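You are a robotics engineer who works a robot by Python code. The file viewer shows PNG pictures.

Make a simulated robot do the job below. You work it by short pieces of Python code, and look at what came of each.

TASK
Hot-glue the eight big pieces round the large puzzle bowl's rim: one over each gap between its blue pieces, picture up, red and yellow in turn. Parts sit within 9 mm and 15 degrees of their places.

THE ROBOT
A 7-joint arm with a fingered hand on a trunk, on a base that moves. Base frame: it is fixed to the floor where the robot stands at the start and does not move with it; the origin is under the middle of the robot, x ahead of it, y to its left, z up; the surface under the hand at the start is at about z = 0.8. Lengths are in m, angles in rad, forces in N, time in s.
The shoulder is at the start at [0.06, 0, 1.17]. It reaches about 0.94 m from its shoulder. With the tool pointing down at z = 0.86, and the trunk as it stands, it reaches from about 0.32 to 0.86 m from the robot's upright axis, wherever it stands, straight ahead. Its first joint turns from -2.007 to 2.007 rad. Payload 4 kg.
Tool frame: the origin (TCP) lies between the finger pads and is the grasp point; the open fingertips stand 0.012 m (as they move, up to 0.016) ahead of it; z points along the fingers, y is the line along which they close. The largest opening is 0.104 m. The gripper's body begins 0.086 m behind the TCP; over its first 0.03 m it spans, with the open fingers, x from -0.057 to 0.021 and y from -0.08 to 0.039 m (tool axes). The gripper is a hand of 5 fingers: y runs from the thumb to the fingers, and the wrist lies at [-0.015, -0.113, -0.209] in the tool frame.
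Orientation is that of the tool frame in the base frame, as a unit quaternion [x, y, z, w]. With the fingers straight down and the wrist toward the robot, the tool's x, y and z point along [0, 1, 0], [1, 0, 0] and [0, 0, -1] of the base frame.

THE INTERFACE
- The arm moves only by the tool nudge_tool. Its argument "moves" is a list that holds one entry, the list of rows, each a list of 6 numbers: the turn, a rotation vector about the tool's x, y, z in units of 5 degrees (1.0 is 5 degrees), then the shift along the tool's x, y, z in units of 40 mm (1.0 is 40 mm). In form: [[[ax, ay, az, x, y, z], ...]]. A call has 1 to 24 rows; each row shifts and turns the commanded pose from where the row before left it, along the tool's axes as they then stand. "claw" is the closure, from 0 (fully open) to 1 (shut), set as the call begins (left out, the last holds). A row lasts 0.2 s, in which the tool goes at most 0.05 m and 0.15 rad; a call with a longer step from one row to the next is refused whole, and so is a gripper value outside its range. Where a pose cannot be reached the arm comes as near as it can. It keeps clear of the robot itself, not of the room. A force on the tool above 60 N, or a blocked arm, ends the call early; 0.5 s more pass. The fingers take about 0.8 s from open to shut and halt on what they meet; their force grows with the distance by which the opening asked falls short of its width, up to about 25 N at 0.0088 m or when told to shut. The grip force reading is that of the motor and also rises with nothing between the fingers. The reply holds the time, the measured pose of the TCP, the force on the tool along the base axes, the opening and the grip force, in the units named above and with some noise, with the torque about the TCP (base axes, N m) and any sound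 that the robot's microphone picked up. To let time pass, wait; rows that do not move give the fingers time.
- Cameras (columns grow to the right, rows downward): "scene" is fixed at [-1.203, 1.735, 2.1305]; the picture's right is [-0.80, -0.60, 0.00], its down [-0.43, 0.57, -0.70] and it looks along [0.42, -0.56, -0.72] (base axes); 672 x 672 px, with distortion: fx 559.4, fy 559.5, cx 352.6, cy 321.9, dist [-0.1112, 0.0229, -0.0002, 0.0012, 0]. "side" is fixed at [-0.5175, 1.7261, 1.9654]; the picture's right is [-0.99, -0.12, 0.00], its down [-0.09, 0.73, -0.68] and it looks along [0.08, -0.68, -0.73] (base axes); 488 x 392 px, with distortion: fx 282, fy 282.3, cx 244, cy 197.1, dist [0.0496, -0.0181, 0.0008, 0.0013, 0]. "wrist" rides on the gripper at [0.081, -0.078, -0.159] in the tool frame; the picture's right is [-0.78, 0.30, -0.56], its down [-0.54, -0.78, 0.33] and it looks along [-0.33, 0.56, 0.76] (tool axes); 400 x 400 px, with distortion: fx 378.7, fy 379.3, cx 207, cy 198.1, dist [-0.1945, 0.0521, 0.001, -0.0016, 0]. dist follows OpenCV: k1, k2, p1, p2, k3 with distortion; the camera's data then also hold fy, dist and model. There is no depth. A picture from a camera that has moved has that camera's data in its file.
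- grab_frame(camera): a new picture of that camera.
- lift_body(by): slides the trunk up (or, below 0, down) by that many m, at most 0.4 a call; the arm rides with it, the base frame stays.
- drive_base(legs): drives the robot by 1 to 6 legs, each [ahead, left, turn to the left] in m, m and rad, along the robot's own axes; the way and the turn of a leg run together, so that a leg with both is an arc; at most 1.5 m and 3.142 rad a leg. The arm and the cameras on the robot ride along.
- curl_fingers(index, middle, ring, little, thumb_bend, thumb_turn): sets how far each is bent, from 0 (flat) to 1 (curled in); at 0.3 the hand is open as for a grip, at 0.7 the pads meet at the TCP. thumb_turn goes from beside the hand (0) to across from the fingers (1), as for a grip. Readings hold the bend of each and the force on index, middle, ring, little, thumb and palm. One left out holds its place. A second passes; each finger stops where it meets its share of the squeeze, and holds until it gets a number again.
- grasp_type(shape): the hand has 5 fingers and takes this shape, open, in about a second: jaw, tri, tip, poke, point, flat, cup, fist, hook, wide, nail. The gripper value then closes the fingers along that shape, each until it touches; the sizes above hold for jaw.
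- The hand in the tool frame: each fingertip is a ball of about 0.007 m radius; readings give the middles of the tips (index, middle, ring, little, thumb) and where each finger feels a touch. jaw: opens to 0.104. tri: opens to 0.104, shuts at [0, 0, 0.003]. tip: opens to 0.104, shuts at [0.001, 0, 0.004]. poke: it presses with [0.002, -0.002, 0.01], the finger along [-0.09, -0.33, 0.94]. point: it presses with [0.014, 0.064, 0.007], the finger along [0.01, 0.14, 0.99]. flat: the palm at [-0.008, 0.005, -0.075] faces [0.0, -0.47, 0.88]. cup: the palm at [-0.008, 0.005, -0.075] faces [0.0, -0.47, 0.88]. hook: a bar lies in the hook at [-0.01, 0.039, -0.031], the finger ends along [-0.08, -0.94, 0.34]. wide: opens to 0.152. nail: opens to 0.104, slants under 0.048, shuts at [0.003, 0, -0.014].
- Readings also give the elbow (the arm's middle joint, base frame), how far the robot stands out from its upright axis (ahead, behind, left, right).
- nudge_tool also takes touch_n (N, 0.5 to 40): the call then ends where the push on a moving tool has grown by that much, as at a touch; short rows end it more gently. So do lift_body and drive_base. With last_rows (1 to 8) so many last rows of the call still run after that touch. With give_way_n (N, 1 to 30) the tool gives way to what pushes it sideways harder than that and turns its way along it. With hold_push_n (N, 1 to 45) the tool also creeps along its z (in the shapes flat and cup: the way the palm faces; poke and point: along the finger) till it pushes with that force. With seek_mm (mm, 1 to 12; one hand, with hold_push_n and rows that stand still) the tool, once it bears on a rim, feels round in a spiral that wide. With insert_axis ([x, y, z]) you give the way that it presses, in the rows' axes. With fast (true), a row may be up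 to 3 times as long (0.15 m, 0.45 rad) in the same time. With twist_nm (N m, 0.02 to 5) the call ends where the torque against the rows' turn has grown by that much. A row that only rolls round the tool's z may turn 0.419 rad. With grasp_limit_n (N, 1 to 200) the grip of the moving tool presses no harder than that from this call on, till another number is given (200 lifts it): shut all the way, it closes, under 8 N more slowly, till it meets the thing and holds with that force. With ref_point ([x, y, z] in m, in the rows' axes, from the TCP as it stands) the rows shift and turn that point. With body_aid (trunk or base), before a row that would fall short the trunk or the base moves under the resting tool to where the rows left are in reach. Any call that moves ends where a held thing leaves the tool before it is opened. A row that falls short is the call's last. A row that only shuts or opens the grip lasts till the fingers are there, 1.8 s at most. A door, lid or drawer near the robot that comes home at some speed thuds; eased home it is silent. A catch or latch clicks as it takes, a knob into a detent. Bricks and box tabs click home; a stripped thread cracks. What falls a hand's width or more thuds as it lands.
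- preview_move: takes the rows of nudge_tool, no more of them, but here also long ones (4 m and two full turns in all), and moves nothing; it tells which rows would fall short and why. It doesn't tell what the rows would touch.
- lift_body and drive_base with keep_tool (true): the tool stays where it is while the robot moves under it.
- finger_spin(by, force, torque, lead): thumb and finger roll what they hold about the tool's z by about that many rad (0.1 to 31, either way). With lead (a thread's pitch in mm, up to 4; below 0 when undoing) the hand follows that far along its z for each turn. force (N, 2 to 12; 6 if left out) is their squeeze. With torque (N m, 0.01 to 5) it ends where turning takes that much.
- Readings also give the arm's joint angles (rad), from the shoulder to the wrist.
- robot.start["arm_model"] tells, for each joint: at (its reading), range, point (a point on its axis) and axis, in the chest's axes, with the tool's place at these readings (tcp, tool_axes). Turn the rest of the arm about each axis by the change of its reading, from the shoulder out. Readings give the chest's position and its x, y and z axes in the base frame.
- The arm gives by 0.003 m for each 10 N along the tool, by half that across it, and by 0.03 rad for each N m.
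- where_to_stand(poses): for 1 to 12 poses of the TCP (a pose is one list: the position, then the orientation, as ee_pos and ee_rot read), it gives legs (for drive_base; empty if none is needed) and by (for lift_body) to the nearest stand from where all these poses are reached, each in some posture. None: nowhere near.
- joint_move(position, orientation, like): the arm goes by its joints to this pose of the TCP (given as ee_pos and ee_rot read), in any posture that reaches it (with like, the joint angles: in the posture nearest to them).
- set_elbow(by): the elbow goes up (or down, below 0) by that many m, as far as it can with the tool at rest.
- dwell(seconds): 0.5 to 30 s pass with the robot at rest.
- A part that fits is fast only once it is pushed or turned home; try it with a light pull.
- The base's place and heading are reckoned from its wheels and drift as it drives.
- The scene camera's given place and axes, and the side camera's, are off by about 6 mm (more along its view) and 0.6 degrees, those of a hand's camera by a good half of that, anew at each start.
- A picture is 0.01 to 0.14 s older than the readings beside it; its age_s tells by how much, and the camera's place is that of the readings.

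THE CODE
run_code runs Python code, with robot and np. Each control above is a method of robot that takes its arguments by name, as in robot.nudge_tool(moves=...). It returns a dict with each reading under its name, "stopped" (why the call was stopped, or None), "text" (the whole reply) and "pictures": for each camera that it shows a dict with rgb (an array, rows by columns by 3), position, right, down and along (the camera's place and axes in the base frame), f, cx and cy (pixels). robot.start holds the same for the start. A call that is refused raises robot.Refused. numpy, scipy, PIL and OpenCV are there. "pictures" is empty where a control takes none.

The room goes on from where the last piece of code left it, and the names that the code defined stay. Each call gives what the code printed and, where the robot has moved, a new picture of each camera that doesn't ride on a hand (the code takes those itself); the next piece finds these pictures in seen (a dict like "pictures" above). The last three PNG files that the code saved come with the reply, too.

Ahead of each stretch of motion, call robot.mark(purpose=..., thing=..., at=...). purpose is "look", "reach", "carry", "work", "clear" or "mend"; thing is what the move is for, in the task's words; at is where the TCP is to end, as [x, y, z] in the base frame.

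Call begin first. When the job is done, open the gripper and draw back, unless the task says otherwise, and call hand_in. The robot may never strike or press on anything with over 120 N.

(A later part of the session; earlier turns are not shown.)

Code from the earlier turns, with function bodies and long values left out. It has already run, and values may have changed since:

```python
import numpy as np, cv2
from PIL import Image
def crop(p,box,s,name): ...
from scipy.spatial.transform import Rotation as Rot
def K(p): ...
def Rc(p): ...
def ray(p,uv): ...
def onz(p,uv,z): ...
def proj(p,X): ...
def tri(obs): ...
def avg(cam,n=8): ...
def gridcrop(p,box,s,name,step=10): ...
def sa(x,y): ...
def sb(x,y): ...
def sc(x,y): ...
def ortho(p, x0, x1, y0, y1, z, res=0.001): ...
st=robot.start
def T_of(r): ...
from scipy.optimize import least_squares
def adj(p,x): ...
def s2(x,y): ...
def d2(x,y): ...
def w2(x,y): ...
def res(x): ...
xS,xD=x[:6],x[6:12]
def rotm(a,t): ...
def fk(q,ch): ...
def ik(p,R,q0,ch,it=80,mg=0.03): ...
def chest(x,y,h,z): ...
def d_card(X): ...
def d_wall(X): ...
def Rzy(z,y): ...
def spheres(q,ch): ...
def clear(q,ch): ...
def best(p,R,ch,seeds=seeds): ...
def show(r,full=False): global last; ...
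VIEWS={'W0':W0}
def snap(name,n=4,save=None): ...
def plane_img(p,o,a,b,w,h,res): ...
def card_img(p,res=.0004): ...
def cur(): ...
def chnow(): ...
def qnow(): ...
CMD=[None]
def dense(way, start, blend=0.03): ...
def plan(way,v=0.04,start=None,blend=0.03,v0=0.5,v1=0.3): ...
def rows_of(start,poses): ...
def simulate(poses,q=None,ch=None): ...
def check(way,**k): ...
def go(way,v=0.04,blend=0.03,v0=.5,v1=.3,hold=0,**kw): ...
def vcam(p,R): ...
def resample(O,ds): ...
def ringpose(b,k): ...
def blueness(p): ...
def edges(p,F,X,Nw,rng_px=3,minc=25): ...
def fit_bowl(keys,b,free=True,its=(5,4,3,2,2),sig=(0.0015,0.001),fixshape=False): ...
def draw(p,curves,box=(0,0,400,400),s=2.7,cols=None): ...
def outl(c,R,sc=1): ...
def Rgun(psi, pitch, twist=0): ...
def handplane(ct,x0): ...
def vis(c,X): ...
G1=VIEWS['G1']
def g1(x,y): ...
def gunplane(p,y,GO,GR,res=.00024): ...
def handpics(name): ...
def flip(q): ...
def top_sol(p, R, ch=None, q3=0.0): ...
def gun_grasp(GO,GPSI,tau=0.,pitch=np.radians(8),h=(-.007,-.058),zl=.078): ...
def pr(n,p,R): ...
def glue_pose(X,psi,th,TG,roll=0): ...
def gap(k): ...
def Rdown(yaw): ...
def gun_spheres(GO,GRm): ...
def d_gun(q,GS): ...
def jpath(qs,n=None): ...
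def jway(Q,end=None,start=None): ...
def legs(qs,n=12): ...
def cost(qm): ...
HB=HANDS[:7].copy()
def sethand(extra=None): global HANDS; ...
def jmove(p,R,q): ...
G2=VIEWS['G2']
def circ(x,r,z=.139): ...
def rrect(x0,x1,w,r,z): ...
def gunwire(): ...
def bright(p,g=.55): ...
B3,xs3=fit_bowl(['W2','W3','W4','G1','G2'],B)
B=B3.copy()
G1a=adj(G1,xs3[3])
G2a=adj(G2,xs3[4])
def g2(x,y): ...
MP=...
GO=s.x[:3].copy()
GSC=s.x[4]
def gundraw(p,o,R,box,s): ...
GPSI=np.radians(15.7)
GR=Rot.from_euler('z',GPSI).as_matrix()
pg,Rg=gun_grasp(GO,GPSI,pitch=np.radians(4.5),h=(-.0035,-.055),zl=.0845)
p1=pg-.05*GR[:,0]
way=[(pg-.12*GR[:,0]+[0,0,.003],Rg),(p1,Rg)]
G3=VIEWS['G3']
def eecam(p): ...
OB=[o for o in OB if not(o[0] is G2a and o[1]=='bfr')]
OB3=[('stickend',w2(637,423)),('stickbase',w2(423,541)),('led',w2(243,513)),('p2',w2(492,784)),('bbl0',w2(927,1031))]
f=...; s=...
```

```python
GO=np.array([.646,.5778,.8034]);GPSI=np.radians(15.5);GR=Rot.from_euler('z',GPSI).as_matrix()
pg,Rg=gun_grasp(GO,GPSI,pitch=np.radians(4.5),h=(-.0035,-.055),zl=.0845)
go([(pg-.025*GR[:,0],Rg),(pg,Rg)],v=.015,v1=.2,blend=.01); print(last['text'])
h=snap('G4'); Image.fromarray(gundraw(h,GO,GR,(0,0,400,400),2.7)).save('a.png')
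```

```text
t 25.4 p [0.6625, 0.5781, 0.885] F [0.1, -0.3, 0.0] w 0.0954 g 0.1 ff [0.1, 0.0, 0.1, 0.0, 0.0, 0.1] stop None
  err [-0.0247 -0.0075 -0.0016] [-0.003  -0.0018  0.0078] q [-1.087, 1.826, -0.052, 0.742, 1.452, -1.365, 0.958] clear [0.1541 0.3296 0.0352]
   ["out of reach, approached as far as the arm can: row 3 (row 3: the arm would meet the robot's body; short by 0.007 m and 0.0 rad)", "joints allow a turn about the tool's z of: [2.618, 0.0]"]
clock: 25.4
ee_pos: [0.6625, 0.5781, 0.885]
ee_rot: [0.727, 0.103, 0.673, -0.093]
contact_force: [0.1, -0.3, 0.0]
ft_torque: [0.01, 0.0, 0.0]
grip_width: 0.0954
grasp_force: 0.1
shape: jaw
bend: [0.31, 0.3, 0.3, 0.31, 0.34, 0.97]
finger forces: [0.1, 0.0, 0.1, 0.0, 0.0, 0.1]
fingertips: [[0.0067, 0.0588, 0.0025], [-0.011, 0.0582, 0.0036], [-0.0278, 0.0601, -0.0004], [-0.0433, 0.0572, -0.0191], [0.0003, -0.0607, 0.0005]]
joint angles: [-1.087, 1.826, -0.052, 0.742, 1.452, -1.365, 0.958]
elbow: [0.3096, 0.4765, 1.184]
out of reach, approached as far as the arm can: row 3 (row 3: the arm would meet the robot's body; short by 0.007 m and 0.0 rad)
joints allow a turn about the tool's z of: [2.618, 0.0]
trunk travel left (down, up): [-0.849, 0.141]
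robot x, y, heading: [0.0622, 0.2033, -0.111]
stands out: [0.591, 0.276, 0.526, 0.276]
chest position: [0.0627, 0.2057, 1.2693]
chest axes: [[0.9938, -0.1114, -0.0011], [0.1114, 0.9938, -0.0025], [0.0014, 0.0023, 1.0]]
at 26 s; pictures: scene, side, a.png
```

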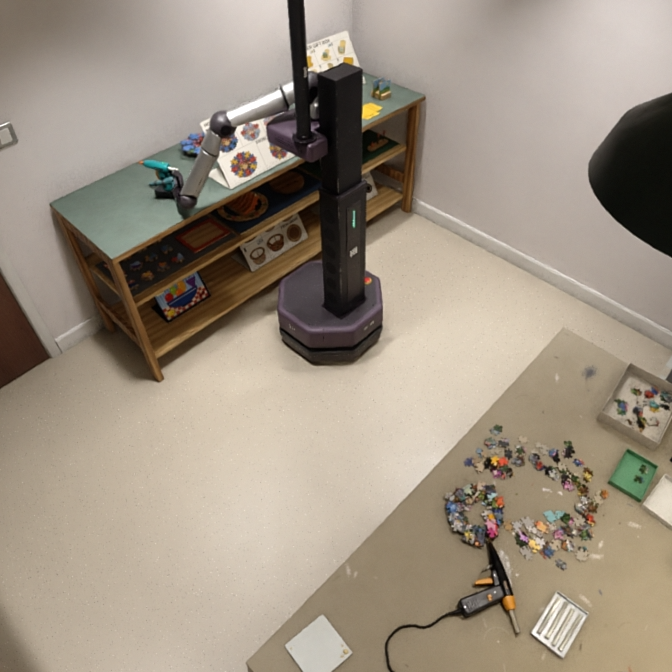

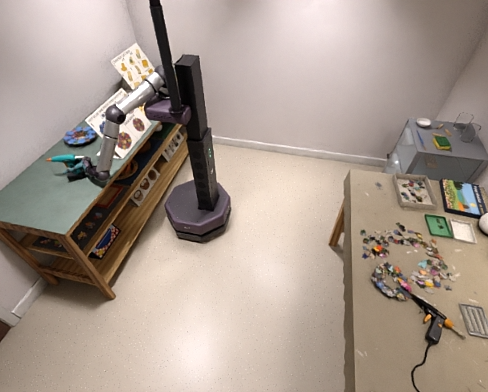

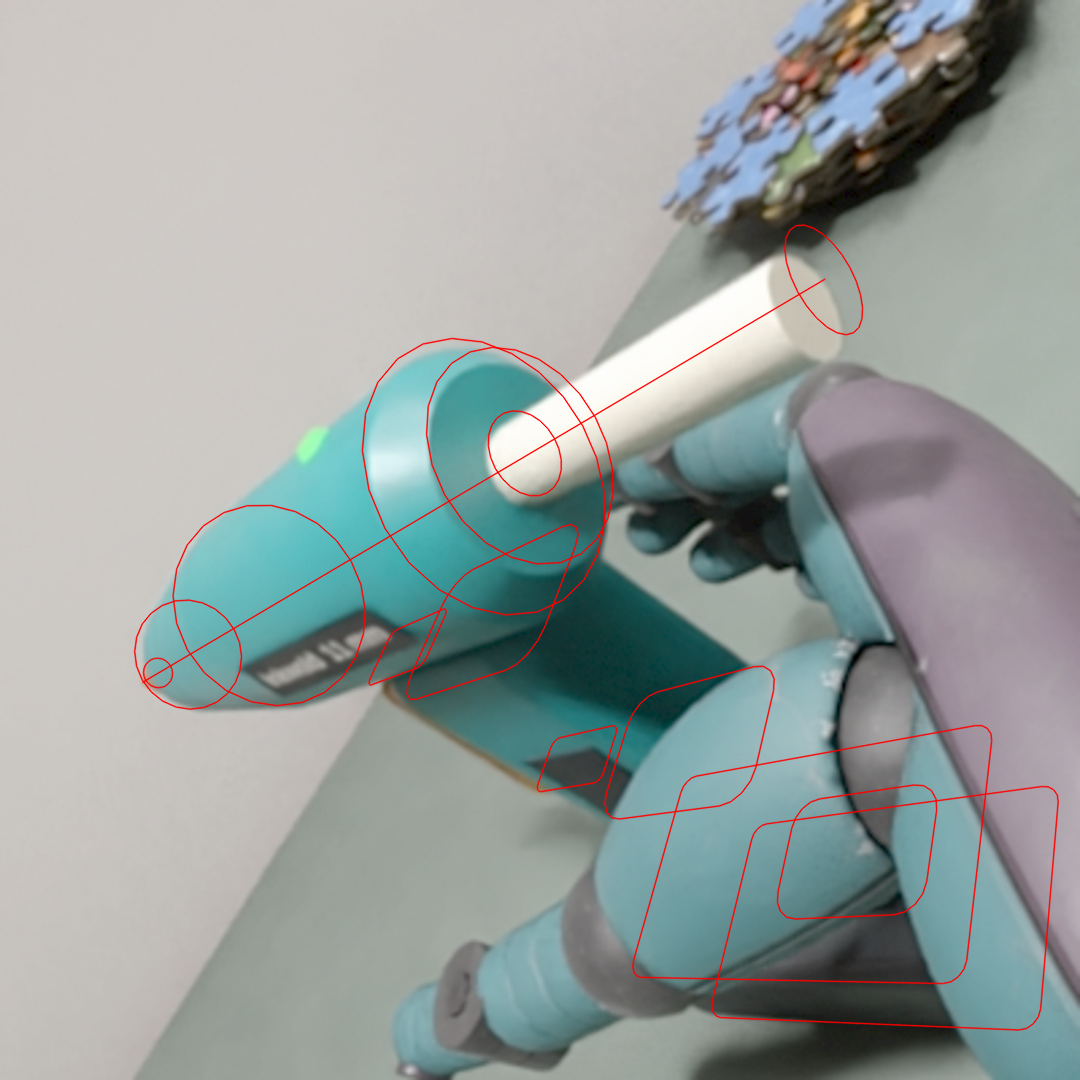

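```python
CMD[0]=None
TG=(Rg.T@(GO-pg),Rg.T@GR)
HANDS=np.vstack([HB,[[.006,.058,.003,.008],[-.028,.058,0,.008],[0,-.059,.002,.008]]])
for dz in (0,-.04,-.07,-.10):
    c=chnow(); chh=(c[0]+[0,0,dz],c[1]); s=f'dz {dz}: '
    def one(p,R):
        q=top_sol(p,R,chh)
        if q is None: return ' --'
        S=spheres(q,chh)[:28]; return ' [q2 %.2f q4 %.2f arm-card %.3f]'%(q[1],q[3],(d_card(S[:,:3])-S[:,3]).min())
    print(s,'gun',one(pg,Rg))
    for k,psi in((0,20),(2,10),(4,-20),(6,10)):
        c_,er,et=gap(k); print('   glue',k,one(*glue_pose(c_-.015*er,np.radians(psi),np.radians(80),TG)))
    for k,offs in((0,(-26,0,26)),(1,(-90,-26)),(2,(-90,)),(3,(-90,-154)),(4,(-90,90,154,206)),(5,(90,154)),(6,(90,)),(7,(26,90))):
        c_,er,et=gap(k); a=np.arctan2(er[1],er[0]); print('   place',k,*[f'{o}:'+one(c_+[0,0,.012],Rdown(a+np.radians(o))) for o in offs])
```

```text
dz 0:  gun  [q2 1.88 q4 0.58 arm-card 0.189]
   glue 0  [q2 1.46 q4 0.75 arm-card 0.082]
   glue 2  [q2 1.32 q4 1.06 arm-card 0.042]
   glue 4  [q2 1.31 q4 1.07 arm-card 0.047]
   glue 6  [q2 1.33 q4 1.04 arm-card 0.074]
   place 0 -26: [q2 1.70 q4 0.36 arm-card 0.044] 0: [q2 1.74 q4 0.27 arm-card 0.037] 26: --
   place 1 -90: [q2 1.62 q4 0.53 arm-card 0.042] -26: [q2 1.63 q4 0.52 arm-card 0.053]
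   place 2 -90: [q2 1.39 q4 1.08 arm-card 0.031]
   place 3 -90: [q2 1.40 q4 1.05 arm-card 0.042] -154: [q2 1.29 q4 1.35 arm-card -0.009]
   place 4 -90: [q2 1.68 q4 0.41 arm-card 0.051] 90: [q2 1.41 q4 1.02 arm-card 0.028] 154: [q2 1.27 q4 1.41 arm-card -0.010] 206: [q2 1.33 q4 1.23 arm-card 0.020]
   place 5 90: [q2 1.34 q4 1.21 arm-card 0.023] 154: [q2 1.40 q4 1.06 arm-card 0.039]
   place 6 90: [q2 1.50 q4 0.82 arm-card 0.056]
   place 7 26: [q2 1.63 q4 0.51 arm-card 0.054] 90: --
dz -0.04:  gun  [q2 1.74 q4 0.77 arm-card 0.192]
   glue 0  [q2 1.36 q4 0.82 arm-card 0.079]
   glue 2  [q2 1.23 q4 1.12 arm-card 0.041]
   glue 4  [q2 1.22 q4 1.13 arm-card 0.047]
   glue 6  [q2 1.24 q4 1.09 arm-card 0.071]
   place 0 -26: [q2 1.57 q4 0.51 arm-card 0.047] 0: [q2 1.60 q4 0.45 arm-card 0.044] 26: --
   place 1 -90: [q2 1.51 q4 0.65 arm-card 0.042] -26: [q2 1.51 q4 0.64 arm-card 0.053]
   place 2 -90: [q2 1.29 q4 1.15 arm-card 0.029]
   place 3 -90: [q2 1.30 q4 1.12 arm-card 0.040] -154: [q2 1.19 q4 1.42 arm-card -0.010]
   place 4 -90: [q2 1.56 q4 0.55 arm-card 0.053] 90: [q2 1.32 q4 1.09 arm-card 0.026] 154: [q2 1.17 q4 1.47 arm-card -0.012] 206: [q2 1.24 q4 1.30 arm-card 0.019]
   place 5 90: [q2 1.24 q4 1.27 arm-card 0.022] 154: [q2 1.30 q4 1.13 arm-card 0.036]
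   place 6 90: [q2 1.40 q4 0.90 arm-card 0.054]
   place 7 26: [q2 1.52 q4 0.63 arm-card 0.055] 90: --
dz -0.07:  gun  [q2 1.64 q4 0.88 arm-card 0.192]
   glue 0  [q2 1.30 q4 0.85 arm-card 0.075]
   glue 2  [q2 1.16 q4 1.15 arm-card 0.040]
   glue 4  [q2 1.16 q4 1.16 arm-card 0.047]
   glue 6  [q2 1.17 q4 1.12 arm-card 0.068]
   place 0 -26: [q2 1.49 q4 0.58 arm-card 0.046] 0: [q2 1.52 q4 0.53 arm-card 0.044] 26: --
   place 1 -90: [q2 1.43 q4 0.71 arm-card 0.040] -26: [q2 1.44 q4 0.70 arm-card 0.051]
   place 2 -90: [q2 1.22 q4 1.19 arm-card 0.027]
   place 3 -90: [q2 1.23 q4 1.16 arm-card 0.038] -154: [q2 1.12 q4 1.46 arm-card -0.011]
   place 4 -90: [q2 1.48 q4 0.62 arm-card 0.051] 90: [q2 1.25 q4 1.13 arm-card 0.024] 154: [q2 1.10 q4 1.51 arm-card -0.013] 206: [q2 1.16 q4 1.34 arm-card 0.018]
   place 5 90: [q2 1.17 q4 1.31 arm-card 0.021] 154: [q2 1.23 q4 1.17 arm-card 0.034]
   place 6 90: [q2 1.32 q4 0.95 arm-card 0.051]
   place 7 26: [q2 1.44 q4 0.69 arm-card 0.053] 90: --
dz -0.1:  gun  [q2 1.56 q4 0.97 arm-card 0.192]
   glue 0  [q2 1.24 q4 0.88 arm-card 0.071]
   glue 2  [q2 1.10 q4 1.17 arm-card 0.038]
   glue 4  [q2 1.10 q4 1.18 arm-card 0.046]
   glue 6  [q2 1.11 q4 1.14 arm-card 0.065]
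   place 0 -26: [q2 1.42 q4 0.64 arm-card 0.044] 0: [q2 1.44 q4 0.59 arm-card 0.040] 26: [q2 1.68 q4 0.10 arm-card -0.014]
   place 1 -90: [q2 1.37 q4 0.76 arm-card 0.037] -26: [q2 1.37 q4 0.75 arm-card 0.047]
   place 2 -90: [q2 1.16 q4 1.22 arm-card 0.024]
   place 3 -90: [q2 1.17 q4 1.20 arm-card 0.035] -154: [q2 1.05 q4 1.49 arm-card -0.013]
   place 4 -90: [q2 1.41 q4 0.67 arm-card 0.048] 90: [q2 1.18 q4 1.17 arm-card 0.022] 154: [q2 1.02 q4 1.54 arm-card -0.014] 206: [q2 1.09 q4 1.37 arm-card 0.016]
   place 5 90: [q2 1.10 q4 1.34 arm-card 0.019] 154: [q2 1.16 q4 1.20 arm-card 0.032]
   place 6 90: [q2 1.26 q4 0.99 arm-card 0.047]
   place 7 26: [q2 1.37 q4 0.74 arm-card 0.049] 90: --
at 26 s; pictures: none, as the robot has not moved
```

```python
def go(way,v=0.04,blend=0.03,v0=.5,v1=.3,hold=0,pre=True,**kw):
    s,ps=plan(way,v=v,blend=blend,v0=v0,v1=v1); rows=rows_of(s,ps)+[[0.]*6]*hold
    n=int(np.ceil(len(rows)/24)); m=int(np.ceil(len(rows)/n))
    for i in range(0,len(rows),m):
        if pre:
            t=robot.preview_move(moves=[rows[i:i+m]])['text']
            if 'every row is in reach' not in t: CMD[0]=None if i else CMD[0]; raise RuntimeError('preview: '+t)
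        r=robot.nudge_tool(moves=[rows[i:i+m]],**kw); show(r)
        if r['stopped'] or 'out of reach' in r['text']:
            CMD[0]=None
            if 'touch_n' in kw and r['stopped']: return r
            print(r['text']); raise RuntimeError('stopped')
    CMD[0]=ps[-1]; p,R=cur(); e=p-ps[-1][0]; er=Rot.from_matrix(R@ps[-1][1].T).as_rotvec()
    print('  err',e,er,'q',last['joint angles'])
    extra=[l for l in r['text'].split('\n') if l.split(':')[0] not in st and not l.startswith(('joints allow','mean force'))]
    if extra: print('  ',extra)
    return r
robot.mark(purpose='reach',thing='hot glue gun',at=pg.tolist())
show(robot.lift_body(by=-0.06,keep_tool=True)); print(last['joint angles'],last['chest position']); ch=chnow(); CMD[0]=None
h=snap('G5'); Image.fromarray(gundraw(h,GO,GR,(0,0,400,400),2.7)).save('b.png')
if np.linalg.norm(cur()[0]-[0.6625,0.5781,0.885])<.006:
    go([(pg+.001*GR[:,1],Rg)],v=.01,v1=.3); print(last['text'])
    h=snap('G6'); Image.fromarray(gundraw(h,GO,GR,(0,0,400,400),2.7)).save('a.png')
```

```text
t 27.4 p [0.6622, 0.5784, 0.8873] F [-0.4, 0.2, 0.3] w 0.0954 g 0.0 ff [0.1, 0.0, 0.0, 0.0, 0.0, 0.0] stop None
[-1.108, 1.637, -0.079, 0.962, 1.477, -1.353, 0.99] [0.0636, 0.2048, 1.2123]
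t 29.9 p [0.6872, 0.5855, 0.8845] F [0.0, 0.4, 0.1] w 0.0954 g 0.0 ff [0.0, 0.0, 0.0, 0.0, 0.1, 0.1] stop None
  err [ 0.0002 -0.0011 -0.0021] [ 0.0066 -0.002  -0.0026] q [-1.075, 1.684, -0.079, 0.836, 1.471, -1.328, 0.923]
clock: 29.9
ee_pos: [0.6872, 0.5855, 0.8845]
ee_rot: [0.727, 0.096, 0.674, -0.093]
contact_force: [0.0, 0.4, 0.1]
ft_torque: [0.04, 0.01, -0.02]
grip_width: 0.0954
grasp_force: 0.0
shape: jaw
bend: [0.31, 0.3, 0.3, 0.31, 0.34, 0.97]
finger forces: [0.0, 0.0, 0.0, 0.0, 0.1, 0.1]
fingertips: [[0.0067, 0.0588, 0.0025], [-0.011, 0.0582, 0.0036], [-0.0278, 0.0601, -0.0004], [-0.0433, 0.0572, -0.0191], [0.0003, -0.0607, 0.0005]]
joint angles: [-1.075, 1.684, -0.079, 0.836, 1.471, -1.328, 0.923]
elbow: [0.3198, 0.4809, 1.1723]
joints allow a turn about the tool's z of: [2.618, -0.349]
trunk travel left (down, up): [-0.789, 0.201]
robot x, y, heading: [0.0622, 0.2033, -0.111]
stands out: [0.614, 0.276, 0.54, 0.276]
chest position: [0.0638, 0.2048, 1.2123]
chest axes: [[0.9938, -0.1115, -0.0013], [0.1115, 0.9938, -0.0025], [0.0015, 0.0024, 1.0]]
at 30 s; pictures: scene, side, b.png, a.png
```

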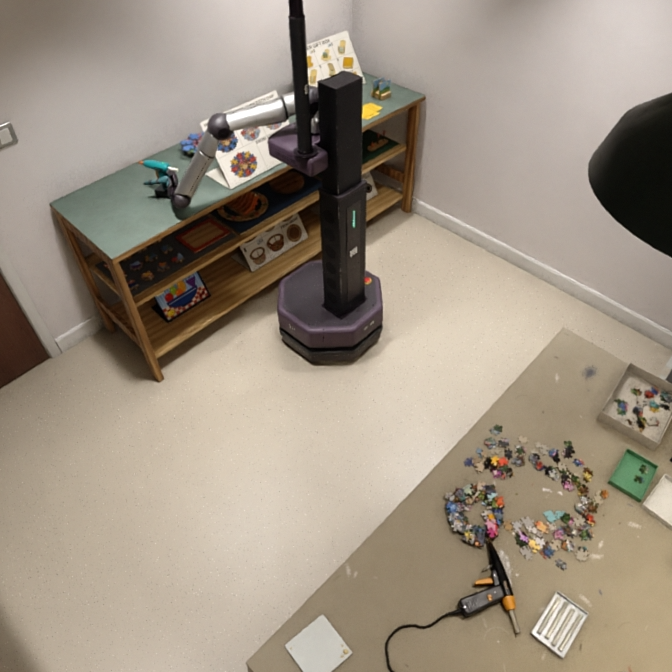

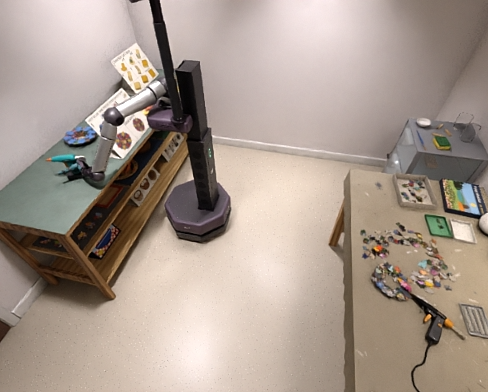

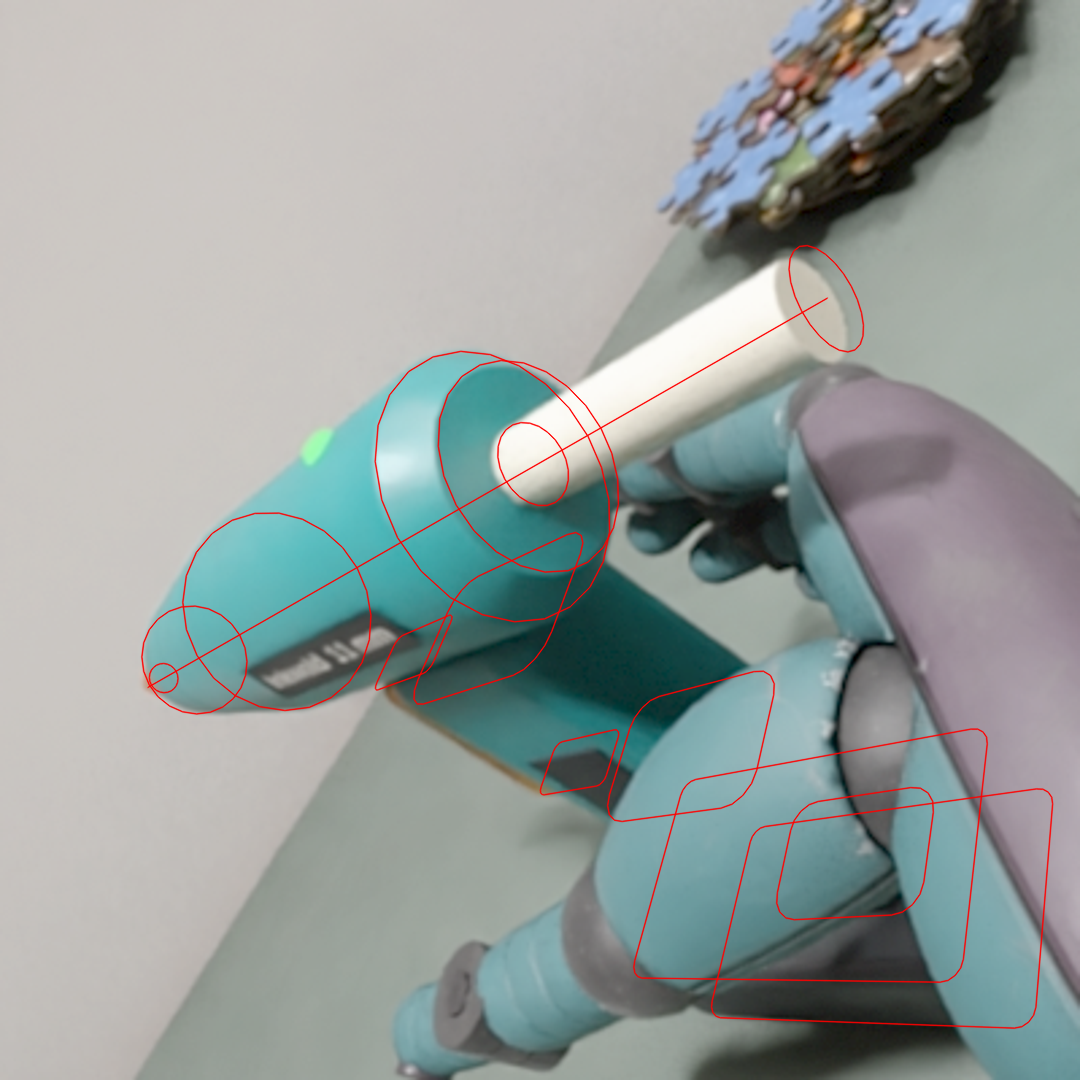

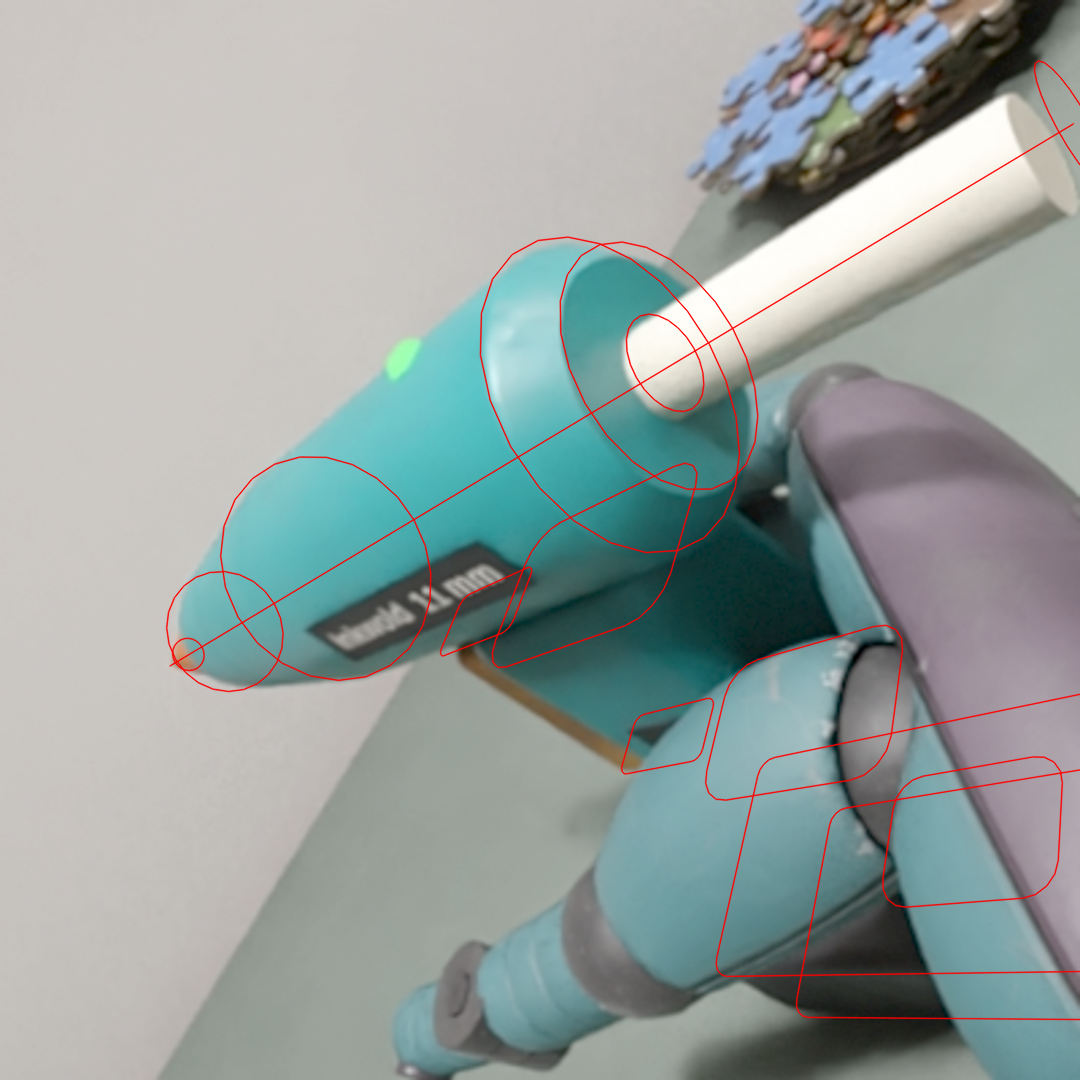

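```python
def fing(r=None):
    r=r or last
    print('  t',r['clock'],'bend',r['bend'],'ff',r['finger forces'],'F',r.get('mean force',r['contact_force']),'tq',r['ft_torque'],'\n   tips',r['fingertips'],*['\n   '+l for l in r['text'].split('\n') if l.split(':')[0] not in st and not l.startswith(('joints allow','mean force'))])
robot.mark(purpose='reach',thing='hot glue gun',at=pg.tolist())
show(robot.curl_fingers(index=.68,middle=.68,ring=1,little=1)); fing()
show(robot.dwell(seconds=1.0)); fing()
h=snap('G7'); Image.fromarray(gundraw(h,GO,GR,(0,0,400,400),2.7)).save('a.png')
```

```text
t 32.8 p [0.6862, 0.5873, 0.8847] F [1.3, 0.4, -0.6] w 0.0527 g 2.3 ff [0.0, 0.0, 0.0, 3.7, 1.8, 0.1] stop None
  t 32.8 bend [0.68, 0.68, 0.85, 0.79, 0.34, 0.98] ff [0.0, 0.0, 0.0, 3.7, 1.8, 0.1] F [0.33, -0.2, 0.12] tq [0.0, -0.19, 0.0] 
   tips [[0.0064, 0.0108, 0.0037], [-0.011, 0.0088, 0.0042], [-0.023, -0.0223, -0.03], [-0.036, -0.012, -0.0218], [0.0005, -0.0581, 0.0021]] 
   touch: [-, -, -, [-0.038, 0.0022, -0.0365], [0.0089, -0.0182, -0.0769]]
t 33.8 p [0.6877, 0.5866, 0.8858] F [0.6, 0.3, -0.5] w 0.0523 g 2.1 ff [0.0, 0.0, 0.0, 2.5, 1.3, 0.1] stop None
  t 33.8 bend [0.68, 0.68, 0.87, 0.79, 0.34, 0.98] ff [0.0, 0.0, 0.0, 2.5, 1.3, 0.1] F [0.27, 0.05, 0.17] tq [-0.04, -0.12, -0.03] 
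   tips [[0.0064, 0.0108, 0.0037], [-0.011, 0.0088, 0.0042], [-0.0233, -0.0253, -0.0353], [-0.036, -0.012, -0.0218], [-0.0003, -0.0568, 0.0018]] 
   touch: [-, -, -, [-0.0367, 0.0021, -0.0364], [0.0094, -0.0183, -0.0782]]
at 34 s; pictures: scene, side, a.png
```

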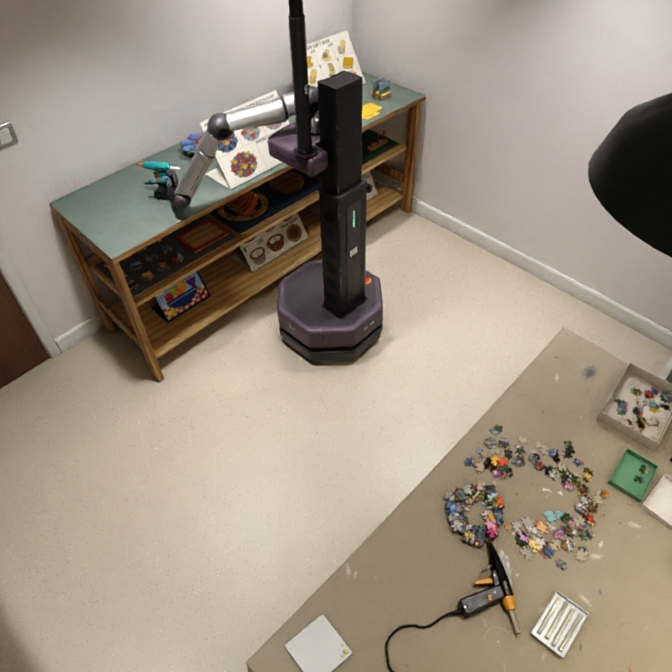

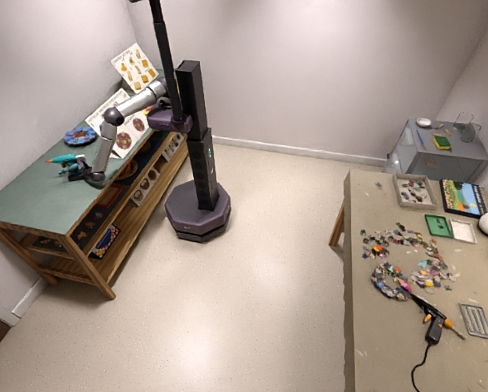

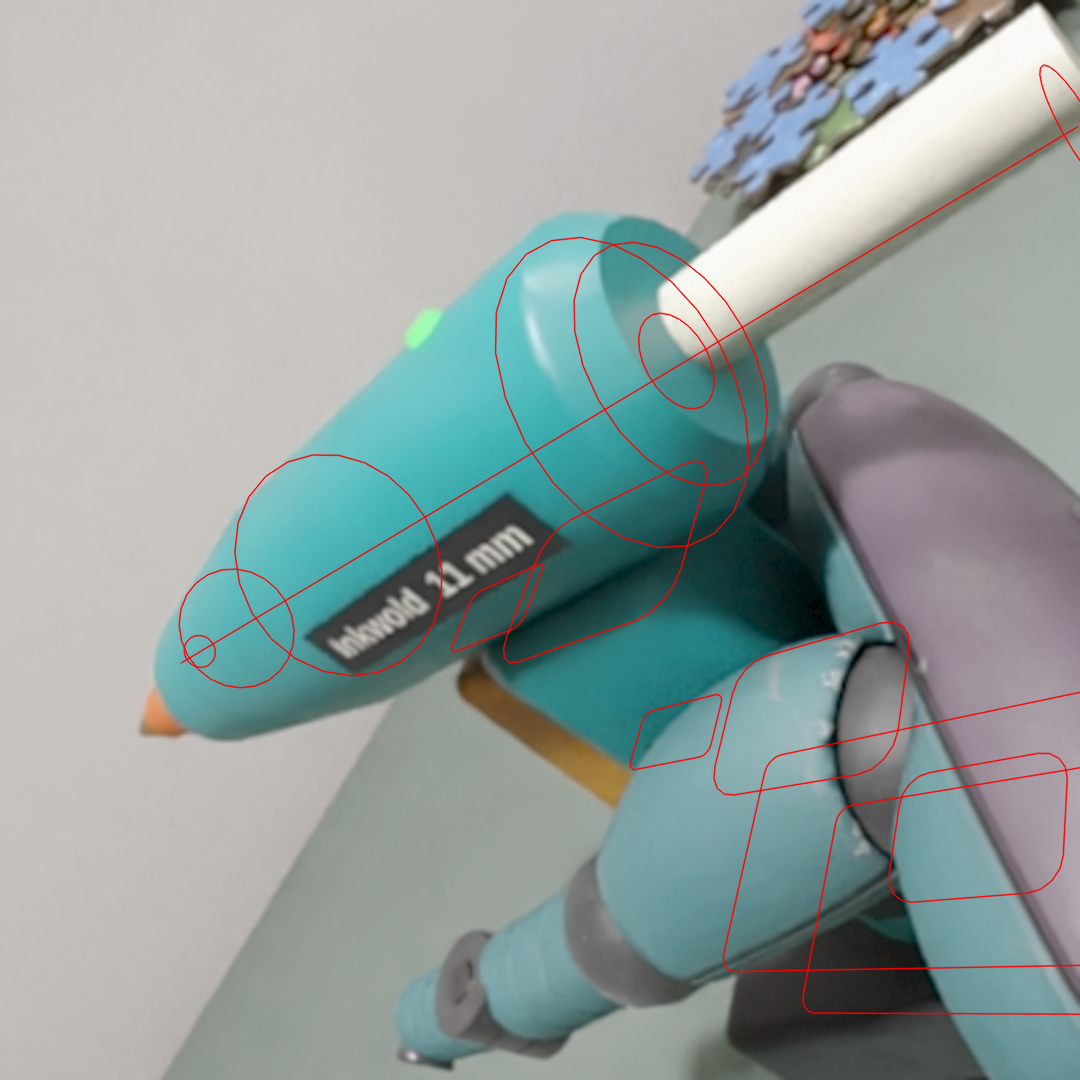

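```python
show(robot.dwell(seconds=1.0)); fing()
h=snap('G8'); Image.fromarray(gundraw(h,GO,GR,(0,0,400,400),2.7)).save('a.png')
Sn=adj(avg('scene',6),xS);Dn=adj(avg('side',6),xD)
Image.fromarray(np.hstack([gundraw(Sn,GO,GR,(125,145,205,215),8),gundraw(Dn,GO,GR,(38,140,98,192),10.77)[:560]])).save('b.png')
```

```text
t 34.8 p [0.6878, 0.5866, 0.8858] F [0.0, 0.5, 0.0] w 0.0523 g 1.9 ff [0.1, 0.0, 0.0, 2.5, 1.2, 0.1] stop None
  t 34.8 bend [0.68, 0.68, 0.87, 0.79, 0.34, 0.98] ff [0.1, 0.0, 0.0, 2.5, 1.2, 0.1] F [0.07, -0.02, -0.17] tq [-0.06, -0.12, -0.02] 
   tips [[0.0064, 0.0108, 0.0037], [-0.011, 0.0088, 0.0042], [-0.0233, -0.0253, -0.0353], [-0.036, -0.012, -0.0218], [-0.0003, -0.0568, 0.0018]] 
   touch: [-, -, -, [-0.0372, 0.0016, -0.0361], [0.0096, -0.0176, -0.0793]]
at 35 s; pictures: scene, side, a.png, b.png
```

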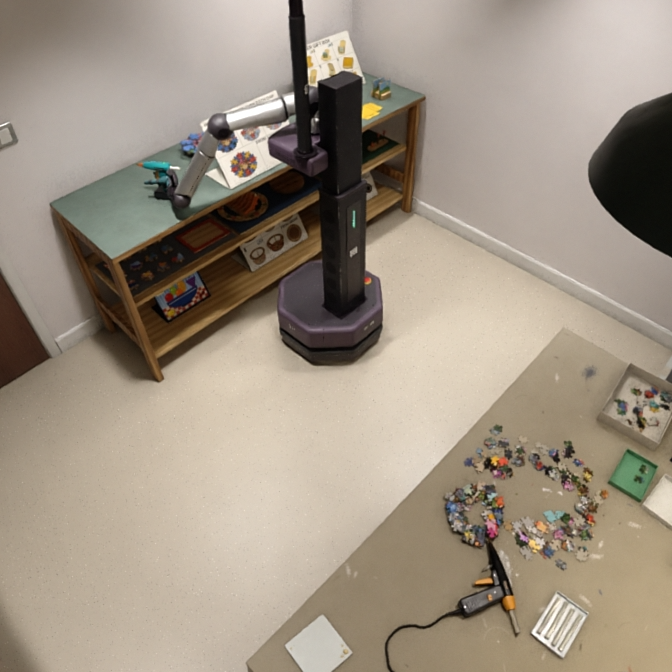

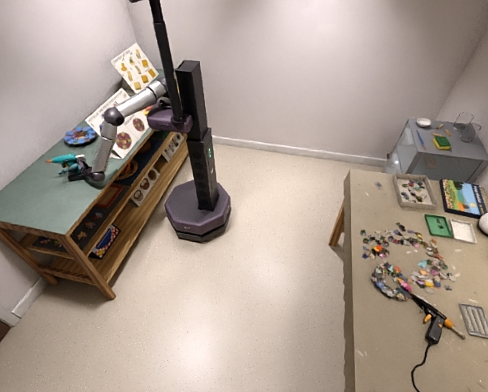

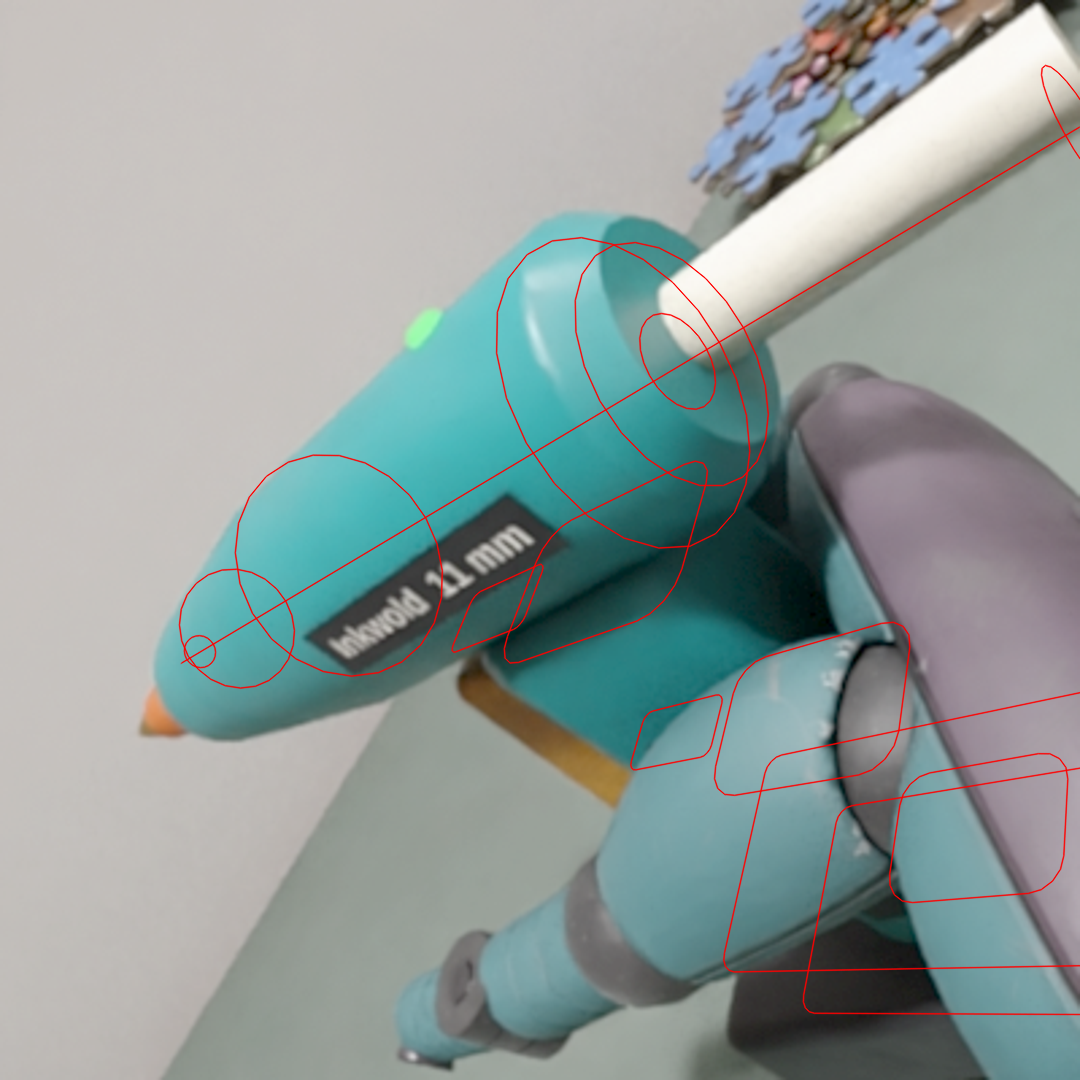

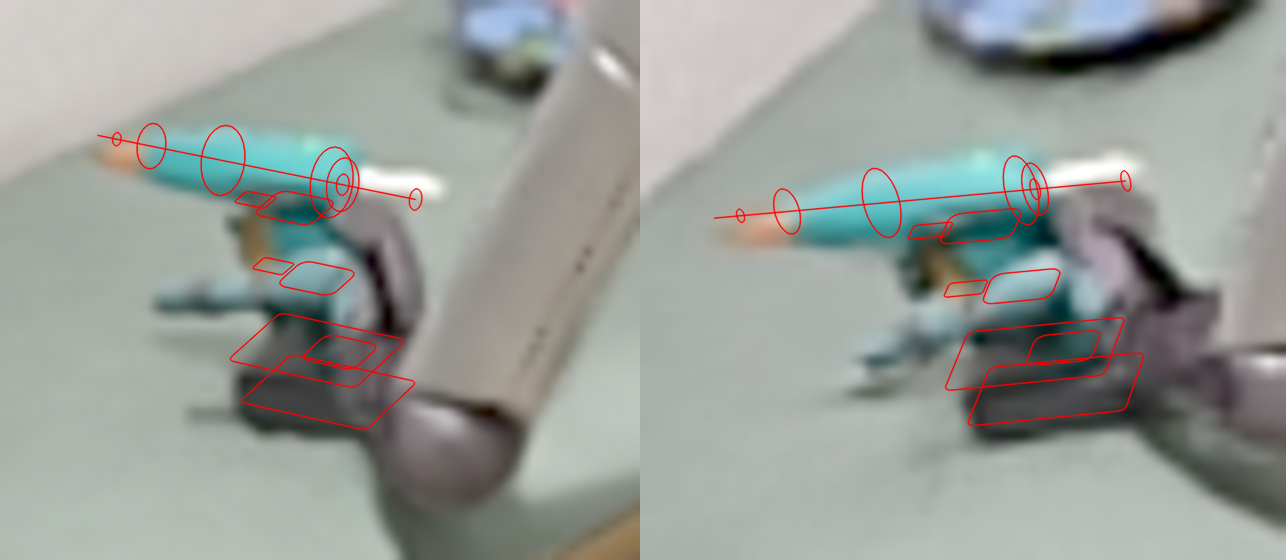

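```python
G4,G5,G6=VIEWS['G4'],VIEWS['G5'],VIEWS['G6']
GOB={'G1':dict(lfb=g1(738,375),lft=g1(778,382),lbt=g1(658,608),lbb=g1(615,602),led=g1(804,655),noz=g1(1012,42),sb=g1(642,765),se=g1(515,1016),p1=g1(275,470),p2=g1(487,527),bbl0=g1(53,485)),
'G2':dict(led=g2(216,238),sb=g2(420,294),se=g2(592,241),p1=g2(862,739)),
'G3':dict(lft=w2(190,707),lfb=w2(222,733),lbb=w2(330,690),lbt=w2(290,661),led=w2(243,513),sb=w2(423,541),se=w2(637,423),bbl0=w2(927,1031)),
'G5':dict(lft=w2(244,671),lfb=w2(287,699),lbb=w2(425,642),lbt=w2(380,611),led=w2(316,447),sb=w2(530,465),se=w2(812,309)),
'G6':dict(lft=w2(305,630),lfb=w2(357,660),lbb=w2(532,574),lbt=w2(480,543),led=w2(403,359),sb=w2(663,368),se=w2(1042,155),noz=w2(171,672))}
def gpts(z):
    zb,xn,xsb,xse,xl,zl,lx0,lx1,lz0,lz1,ly=z
    return dict(lfb=(lx1,ly,lz0),lft=(lx1,ly,lz1),lbt=(lx0,ly,lz1),lbb=(lx0,ly,lz0),led=(xl,0,zl),noz=(xn,0,zb),sb=(xsb,0,zb),se=(xse,0,zb),p1=(-.0195,.0137,.040),p2=(-.0195,.0137,.095),bbl0=(-.040,.0235,0))
z0=np.array([.136,.1115,-.046,-.0895,-.0215,.1545,-.028,.017,.131,.141,.018]); ks=list(GOB)
def f(z):
    M=gpts(z[:11]); o=z[11:14];R=Rot.from_euler('z',z[14]).as_matrix(); r=[(z[:11]-z0)/.005]
    for j,k in enumerate(ks):
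        x=z[15+6*j:21+6*j]; c=adj(VIEWS[k],x); r.append(x/np.repeat([.002,.001],3))
        for n,uv in GOB[k].items(): r.append((proj(c,o+R@M[n])-uv)/(.6 if n not in('p1','p2','bbl0') else 2))
    return np.concatenate(r)
s=least_squares(f,np.r_[z0,GO,GPSI,np.zeros(6*len(ks))],loss='soft_l1',x_scale='jac'); print(s.x[:11],s.x[11:14],np.degrees(s.x[14]),s.cost); print(s.x[15:].reshape(-1,6))
GM={k:np.array(v) for k,v in gpts(s.x[:11]).items()}; NOZ=GM['noz']; GO0=s.x[11:14].copy(); GPSI0=s.x[14]
def gun_pnp(obs,T0):
    ct=vcam(np.zeros(3),np.eye(3))
    def f(x):
        R=Rot.from_rotvec(x[:3]).as_matrix()@T0[1]; return np.concatenate([proj(ct,T0[0]+x[3:]+R@GM[n])-uv for n,uv in obs.items()])
    s=least_squares(f,np.zeros(6)); return (T0[0]+s.x[3:],Rot.from_rotvec(s.x[:3]).as_matrix()@T0[1]),s.fun
def gun_report(T):
    o,R=T; p,Rt=cur(); Rw=Rt@R
    print('tool: noz',(1e3*(o+R@NOZ)).round(1),'handle top/bot',(1e3*(o+R@[-.0115,0,.1])).round(1),(1e3*(o+R@[-.0145,0,.04])).round(1),'trig',(1e3*(o+R@[.0245,0,.088])).round(1))
    print('world: o',p+Rt@o,'ypr',np.degrees(Rot.from_matrix(Rw).as_euler('ZYX')).round(1),'noz',p+Rt@(o+R@NOZ))
T6,e=gun_pnp(GOB['G6'],TG); print(e.round(1)); gun_report(T6)
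T8,e=gun_pnp(dict(lft=w2(303,637),lfb=w2(357,673),lbb=w2(570,545),lbt=w2(509,492),led=w2(423,329),noz=w2(140,736),sb=w2(692,326)),TG); print(e.round(1)); gun_report(T8)
```

```text
[ 0.1354  0.1128 -0.0454 -0.0892 -0.0209  0.1544 -0.0272  0.0157  0.1314  0.1391  0.0184] [0.6471 0.5768 0.8032] 15.73324925012613 37.80232260513497
[[ 0.0017 -0.0004  0.0001 -0.0001  0.0014 -0.0005]
 [ 0.      0.001   0.0008  0.0002  0.0008 -0.0003]
 [-0.0009  0.001   0.0001  0.     -0.0007  0.0003]
 [ 0.0006  0.0001 -0.0006  0.0007 -0.0011 -0.0003]
 [-0.0007  0.0009 -0.0001 -0.0013 -0.0001  0.001 ]]
[ 0.8  0.5 -1.9 -0.   1.1  1.7  0.5 -1.3 -0.1 -0.5  0.3  1.3 -0.7 -0.8  0.  -0.9]
tool: noz [58.7 -3.6 68.3] handle top/bot [ 13.7  -2.3 -52.9] [-46.4  -1.9 -51.2] trig [  4.5  -2.5 -16. ]
world: o [0.6491 0.578  0.8033] ypr [15.9 -0.4 -0.2] noz [0.7566 0.6091 0.9394]
[ 1.5  0.7 -1.3 -0.4 -1.6 -1.5  0.8  1.4 -0.3 -0.1 -0.   0.1  0.9 -0.1]
tool: noz [ 58.1 -21.7  62.4] handle top/bot [ 14.   -5.4 -58. ] [-46.   -8.2 -57.1] trig [  4.6 -11.3 -21.7]
world: o [0.6398 0.5867 0.8041] ypr [23.9 -0.1  3.4] noz [0.7461 0.625  0.9394]
at 35 s; pictures: none, as the robot has not moved
```

```python
show(robot.curl_fingers(ring=1,little=1)); fing()
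def gshow(name,T,save='a.png'):
    h=snap(name); c=vcam(np.zeros(3),np.eye(3)); c['rgb']=h['rgb']
    Image.fromarray(draw(bright(c),[T[0]+T[1]@v for v in GM.values()],(0,0,400,400),2.7,[(255,0,0)]*20)).save(save); return h
gshow('G9',T8);
```

```text
t 36.1 p [0.688, 0.5864, 0.886] F [0.1, 0.2, 0.2] w 0.0523 g 7.8 ff [0.0, 0.0, 7.1, 2.3, 0.9, 5.5] stop None
  t 36.1 bend [0.68, 0.68, 0.91, 0.8, 0.34, 0.98] ff [0.0, 0.0, 7.1, 2.3, 0.9, 5.5] F [0.25, 0.33, 0.0] tq [0.01, -0.08, -0.02] 
   tips [[0.0064, 0.0108, 0.0037], [-0.011, 0.0088, 0.0042], [-0.0231, -0.023, -0.0453], [-0.0346, -0.0108, -0.0248], [-0.0003, -0.0568, 0.0018]] 
   touch: [-, -, [-0.0224, -0.0226, -0.0508], [-0.0463, 0.0128, -0.071], [0.0105, -0.0178, -0.0752]]
at 36 s; pictures: scene, side, a.png
```

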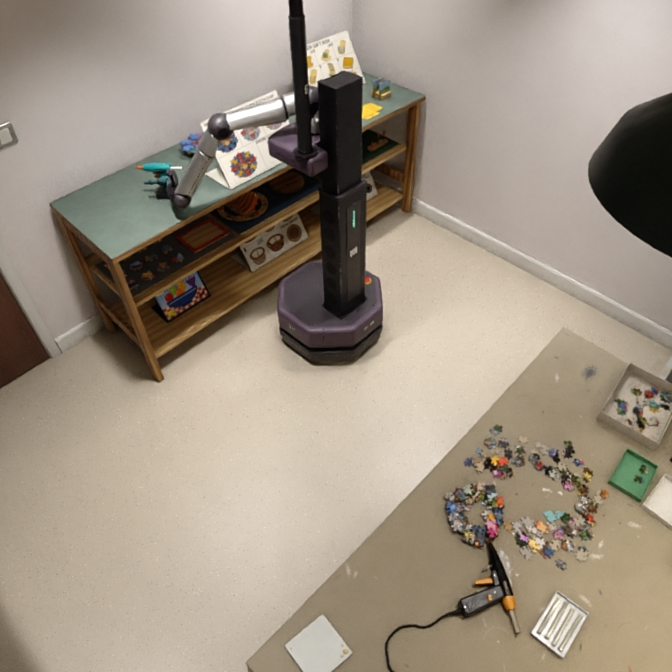

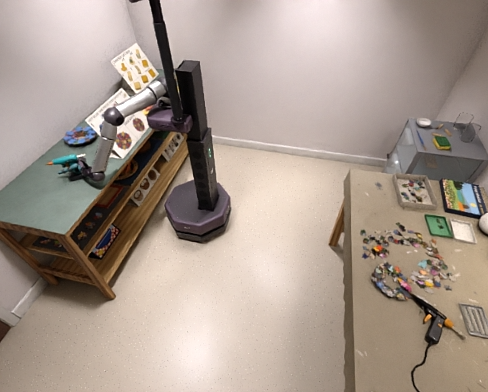

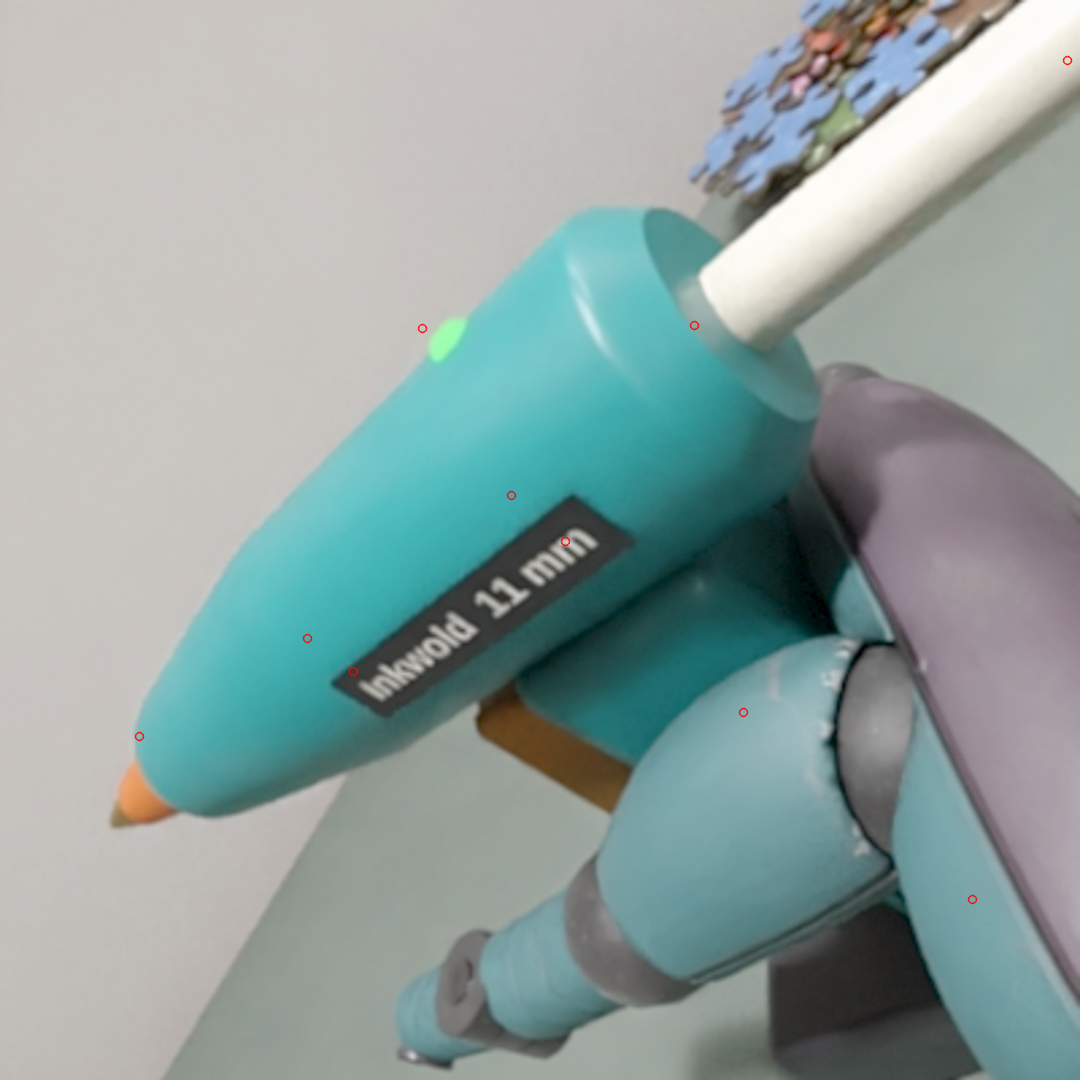

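```python
T9,e=gun_pnp(dict(lft=w2(331,684),lfb=w2(386,719),lbb=w2(636,543),lbt=w2(575,494),led=w2(448,340),noz=w2(111,826),sb=w2(738,311)),T8); print(e.round(1)); gun_report(T9)
print('barrel dir in tool',T9[1][:,0],'up',T9[1][:,2])
import matplotlib; matplotlib.use('Agg'); import matplotlib.pyplot as plt
def section(T,name='b.png'):
    fig,ax=plt.subplots(1,2,figsize=(12,6))
    for w in gunwire():
        X=((GSC*w)@T[1].T+T[0])*1e3; ax[0].plot(X[:,1],X[:,2],lw=.7); ax[1].plot(X[:,2],X[:,0],lw=.7)
    for t in np.array(last['fingertips'])*1e3: ax[0].add_patch(plt.Circle(t[1:],7,fill=False)); ax[1].add_patch(plt.Circle(t[[2,0]],7,fill=False))
    ax[0].plot([-12,22],[-84,-66],'k'); ax[0].plot([7,-4,-12,-15.5,-13.5],[4,-1.3,-14,-26.4,-39],'g.-'); ax[0].plot([28,22,2,-15.5],[-75,-33,-22,-26.4],'b.-')
    for a in ax: a.set_aspect('equal'); a.grid()
    ax[0].set_xlim(-70,50);ax[0].set_ylim(-100,20); fig.tight_layout(); fig.savefig(name,dpi=80); plt.close(fig)
section(T9)
```

```text
[ 0.9  0.6 -0.6 -0.8 -1.2 -0.6  0.4  1.2  0.  -0.7 -0.   0.4  0.5  0. ]
tool: noz [ 55.6 -42.8  53. ] handle top/bot [ 11.8  -7.  -63.2] [-48.2  -5.6 -61.7] trig [  2.3 -17.1 -27.9]
world: o [0.6362 0.5826 0.8024] ypr [31.9 -0.1 -0.1] noz [0.7316 0.6423 0.9379]
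barrel dir in tool [ 0.0684 -0.286   0.9558] up [ 0.9972 -0.0086 -0.0739]
Traceback (most recent call last):
  File "code42", line 4, in <module>
    import matplotlib; matplotlib.use('Agg'); import matplotlib.pyplot as plt
    ^^^^^^^^^^^^^^^^^
ModuleNotFoundError: No module named 'matplotlib'
at 36 s; pictures: none, as the robot has not moved
```

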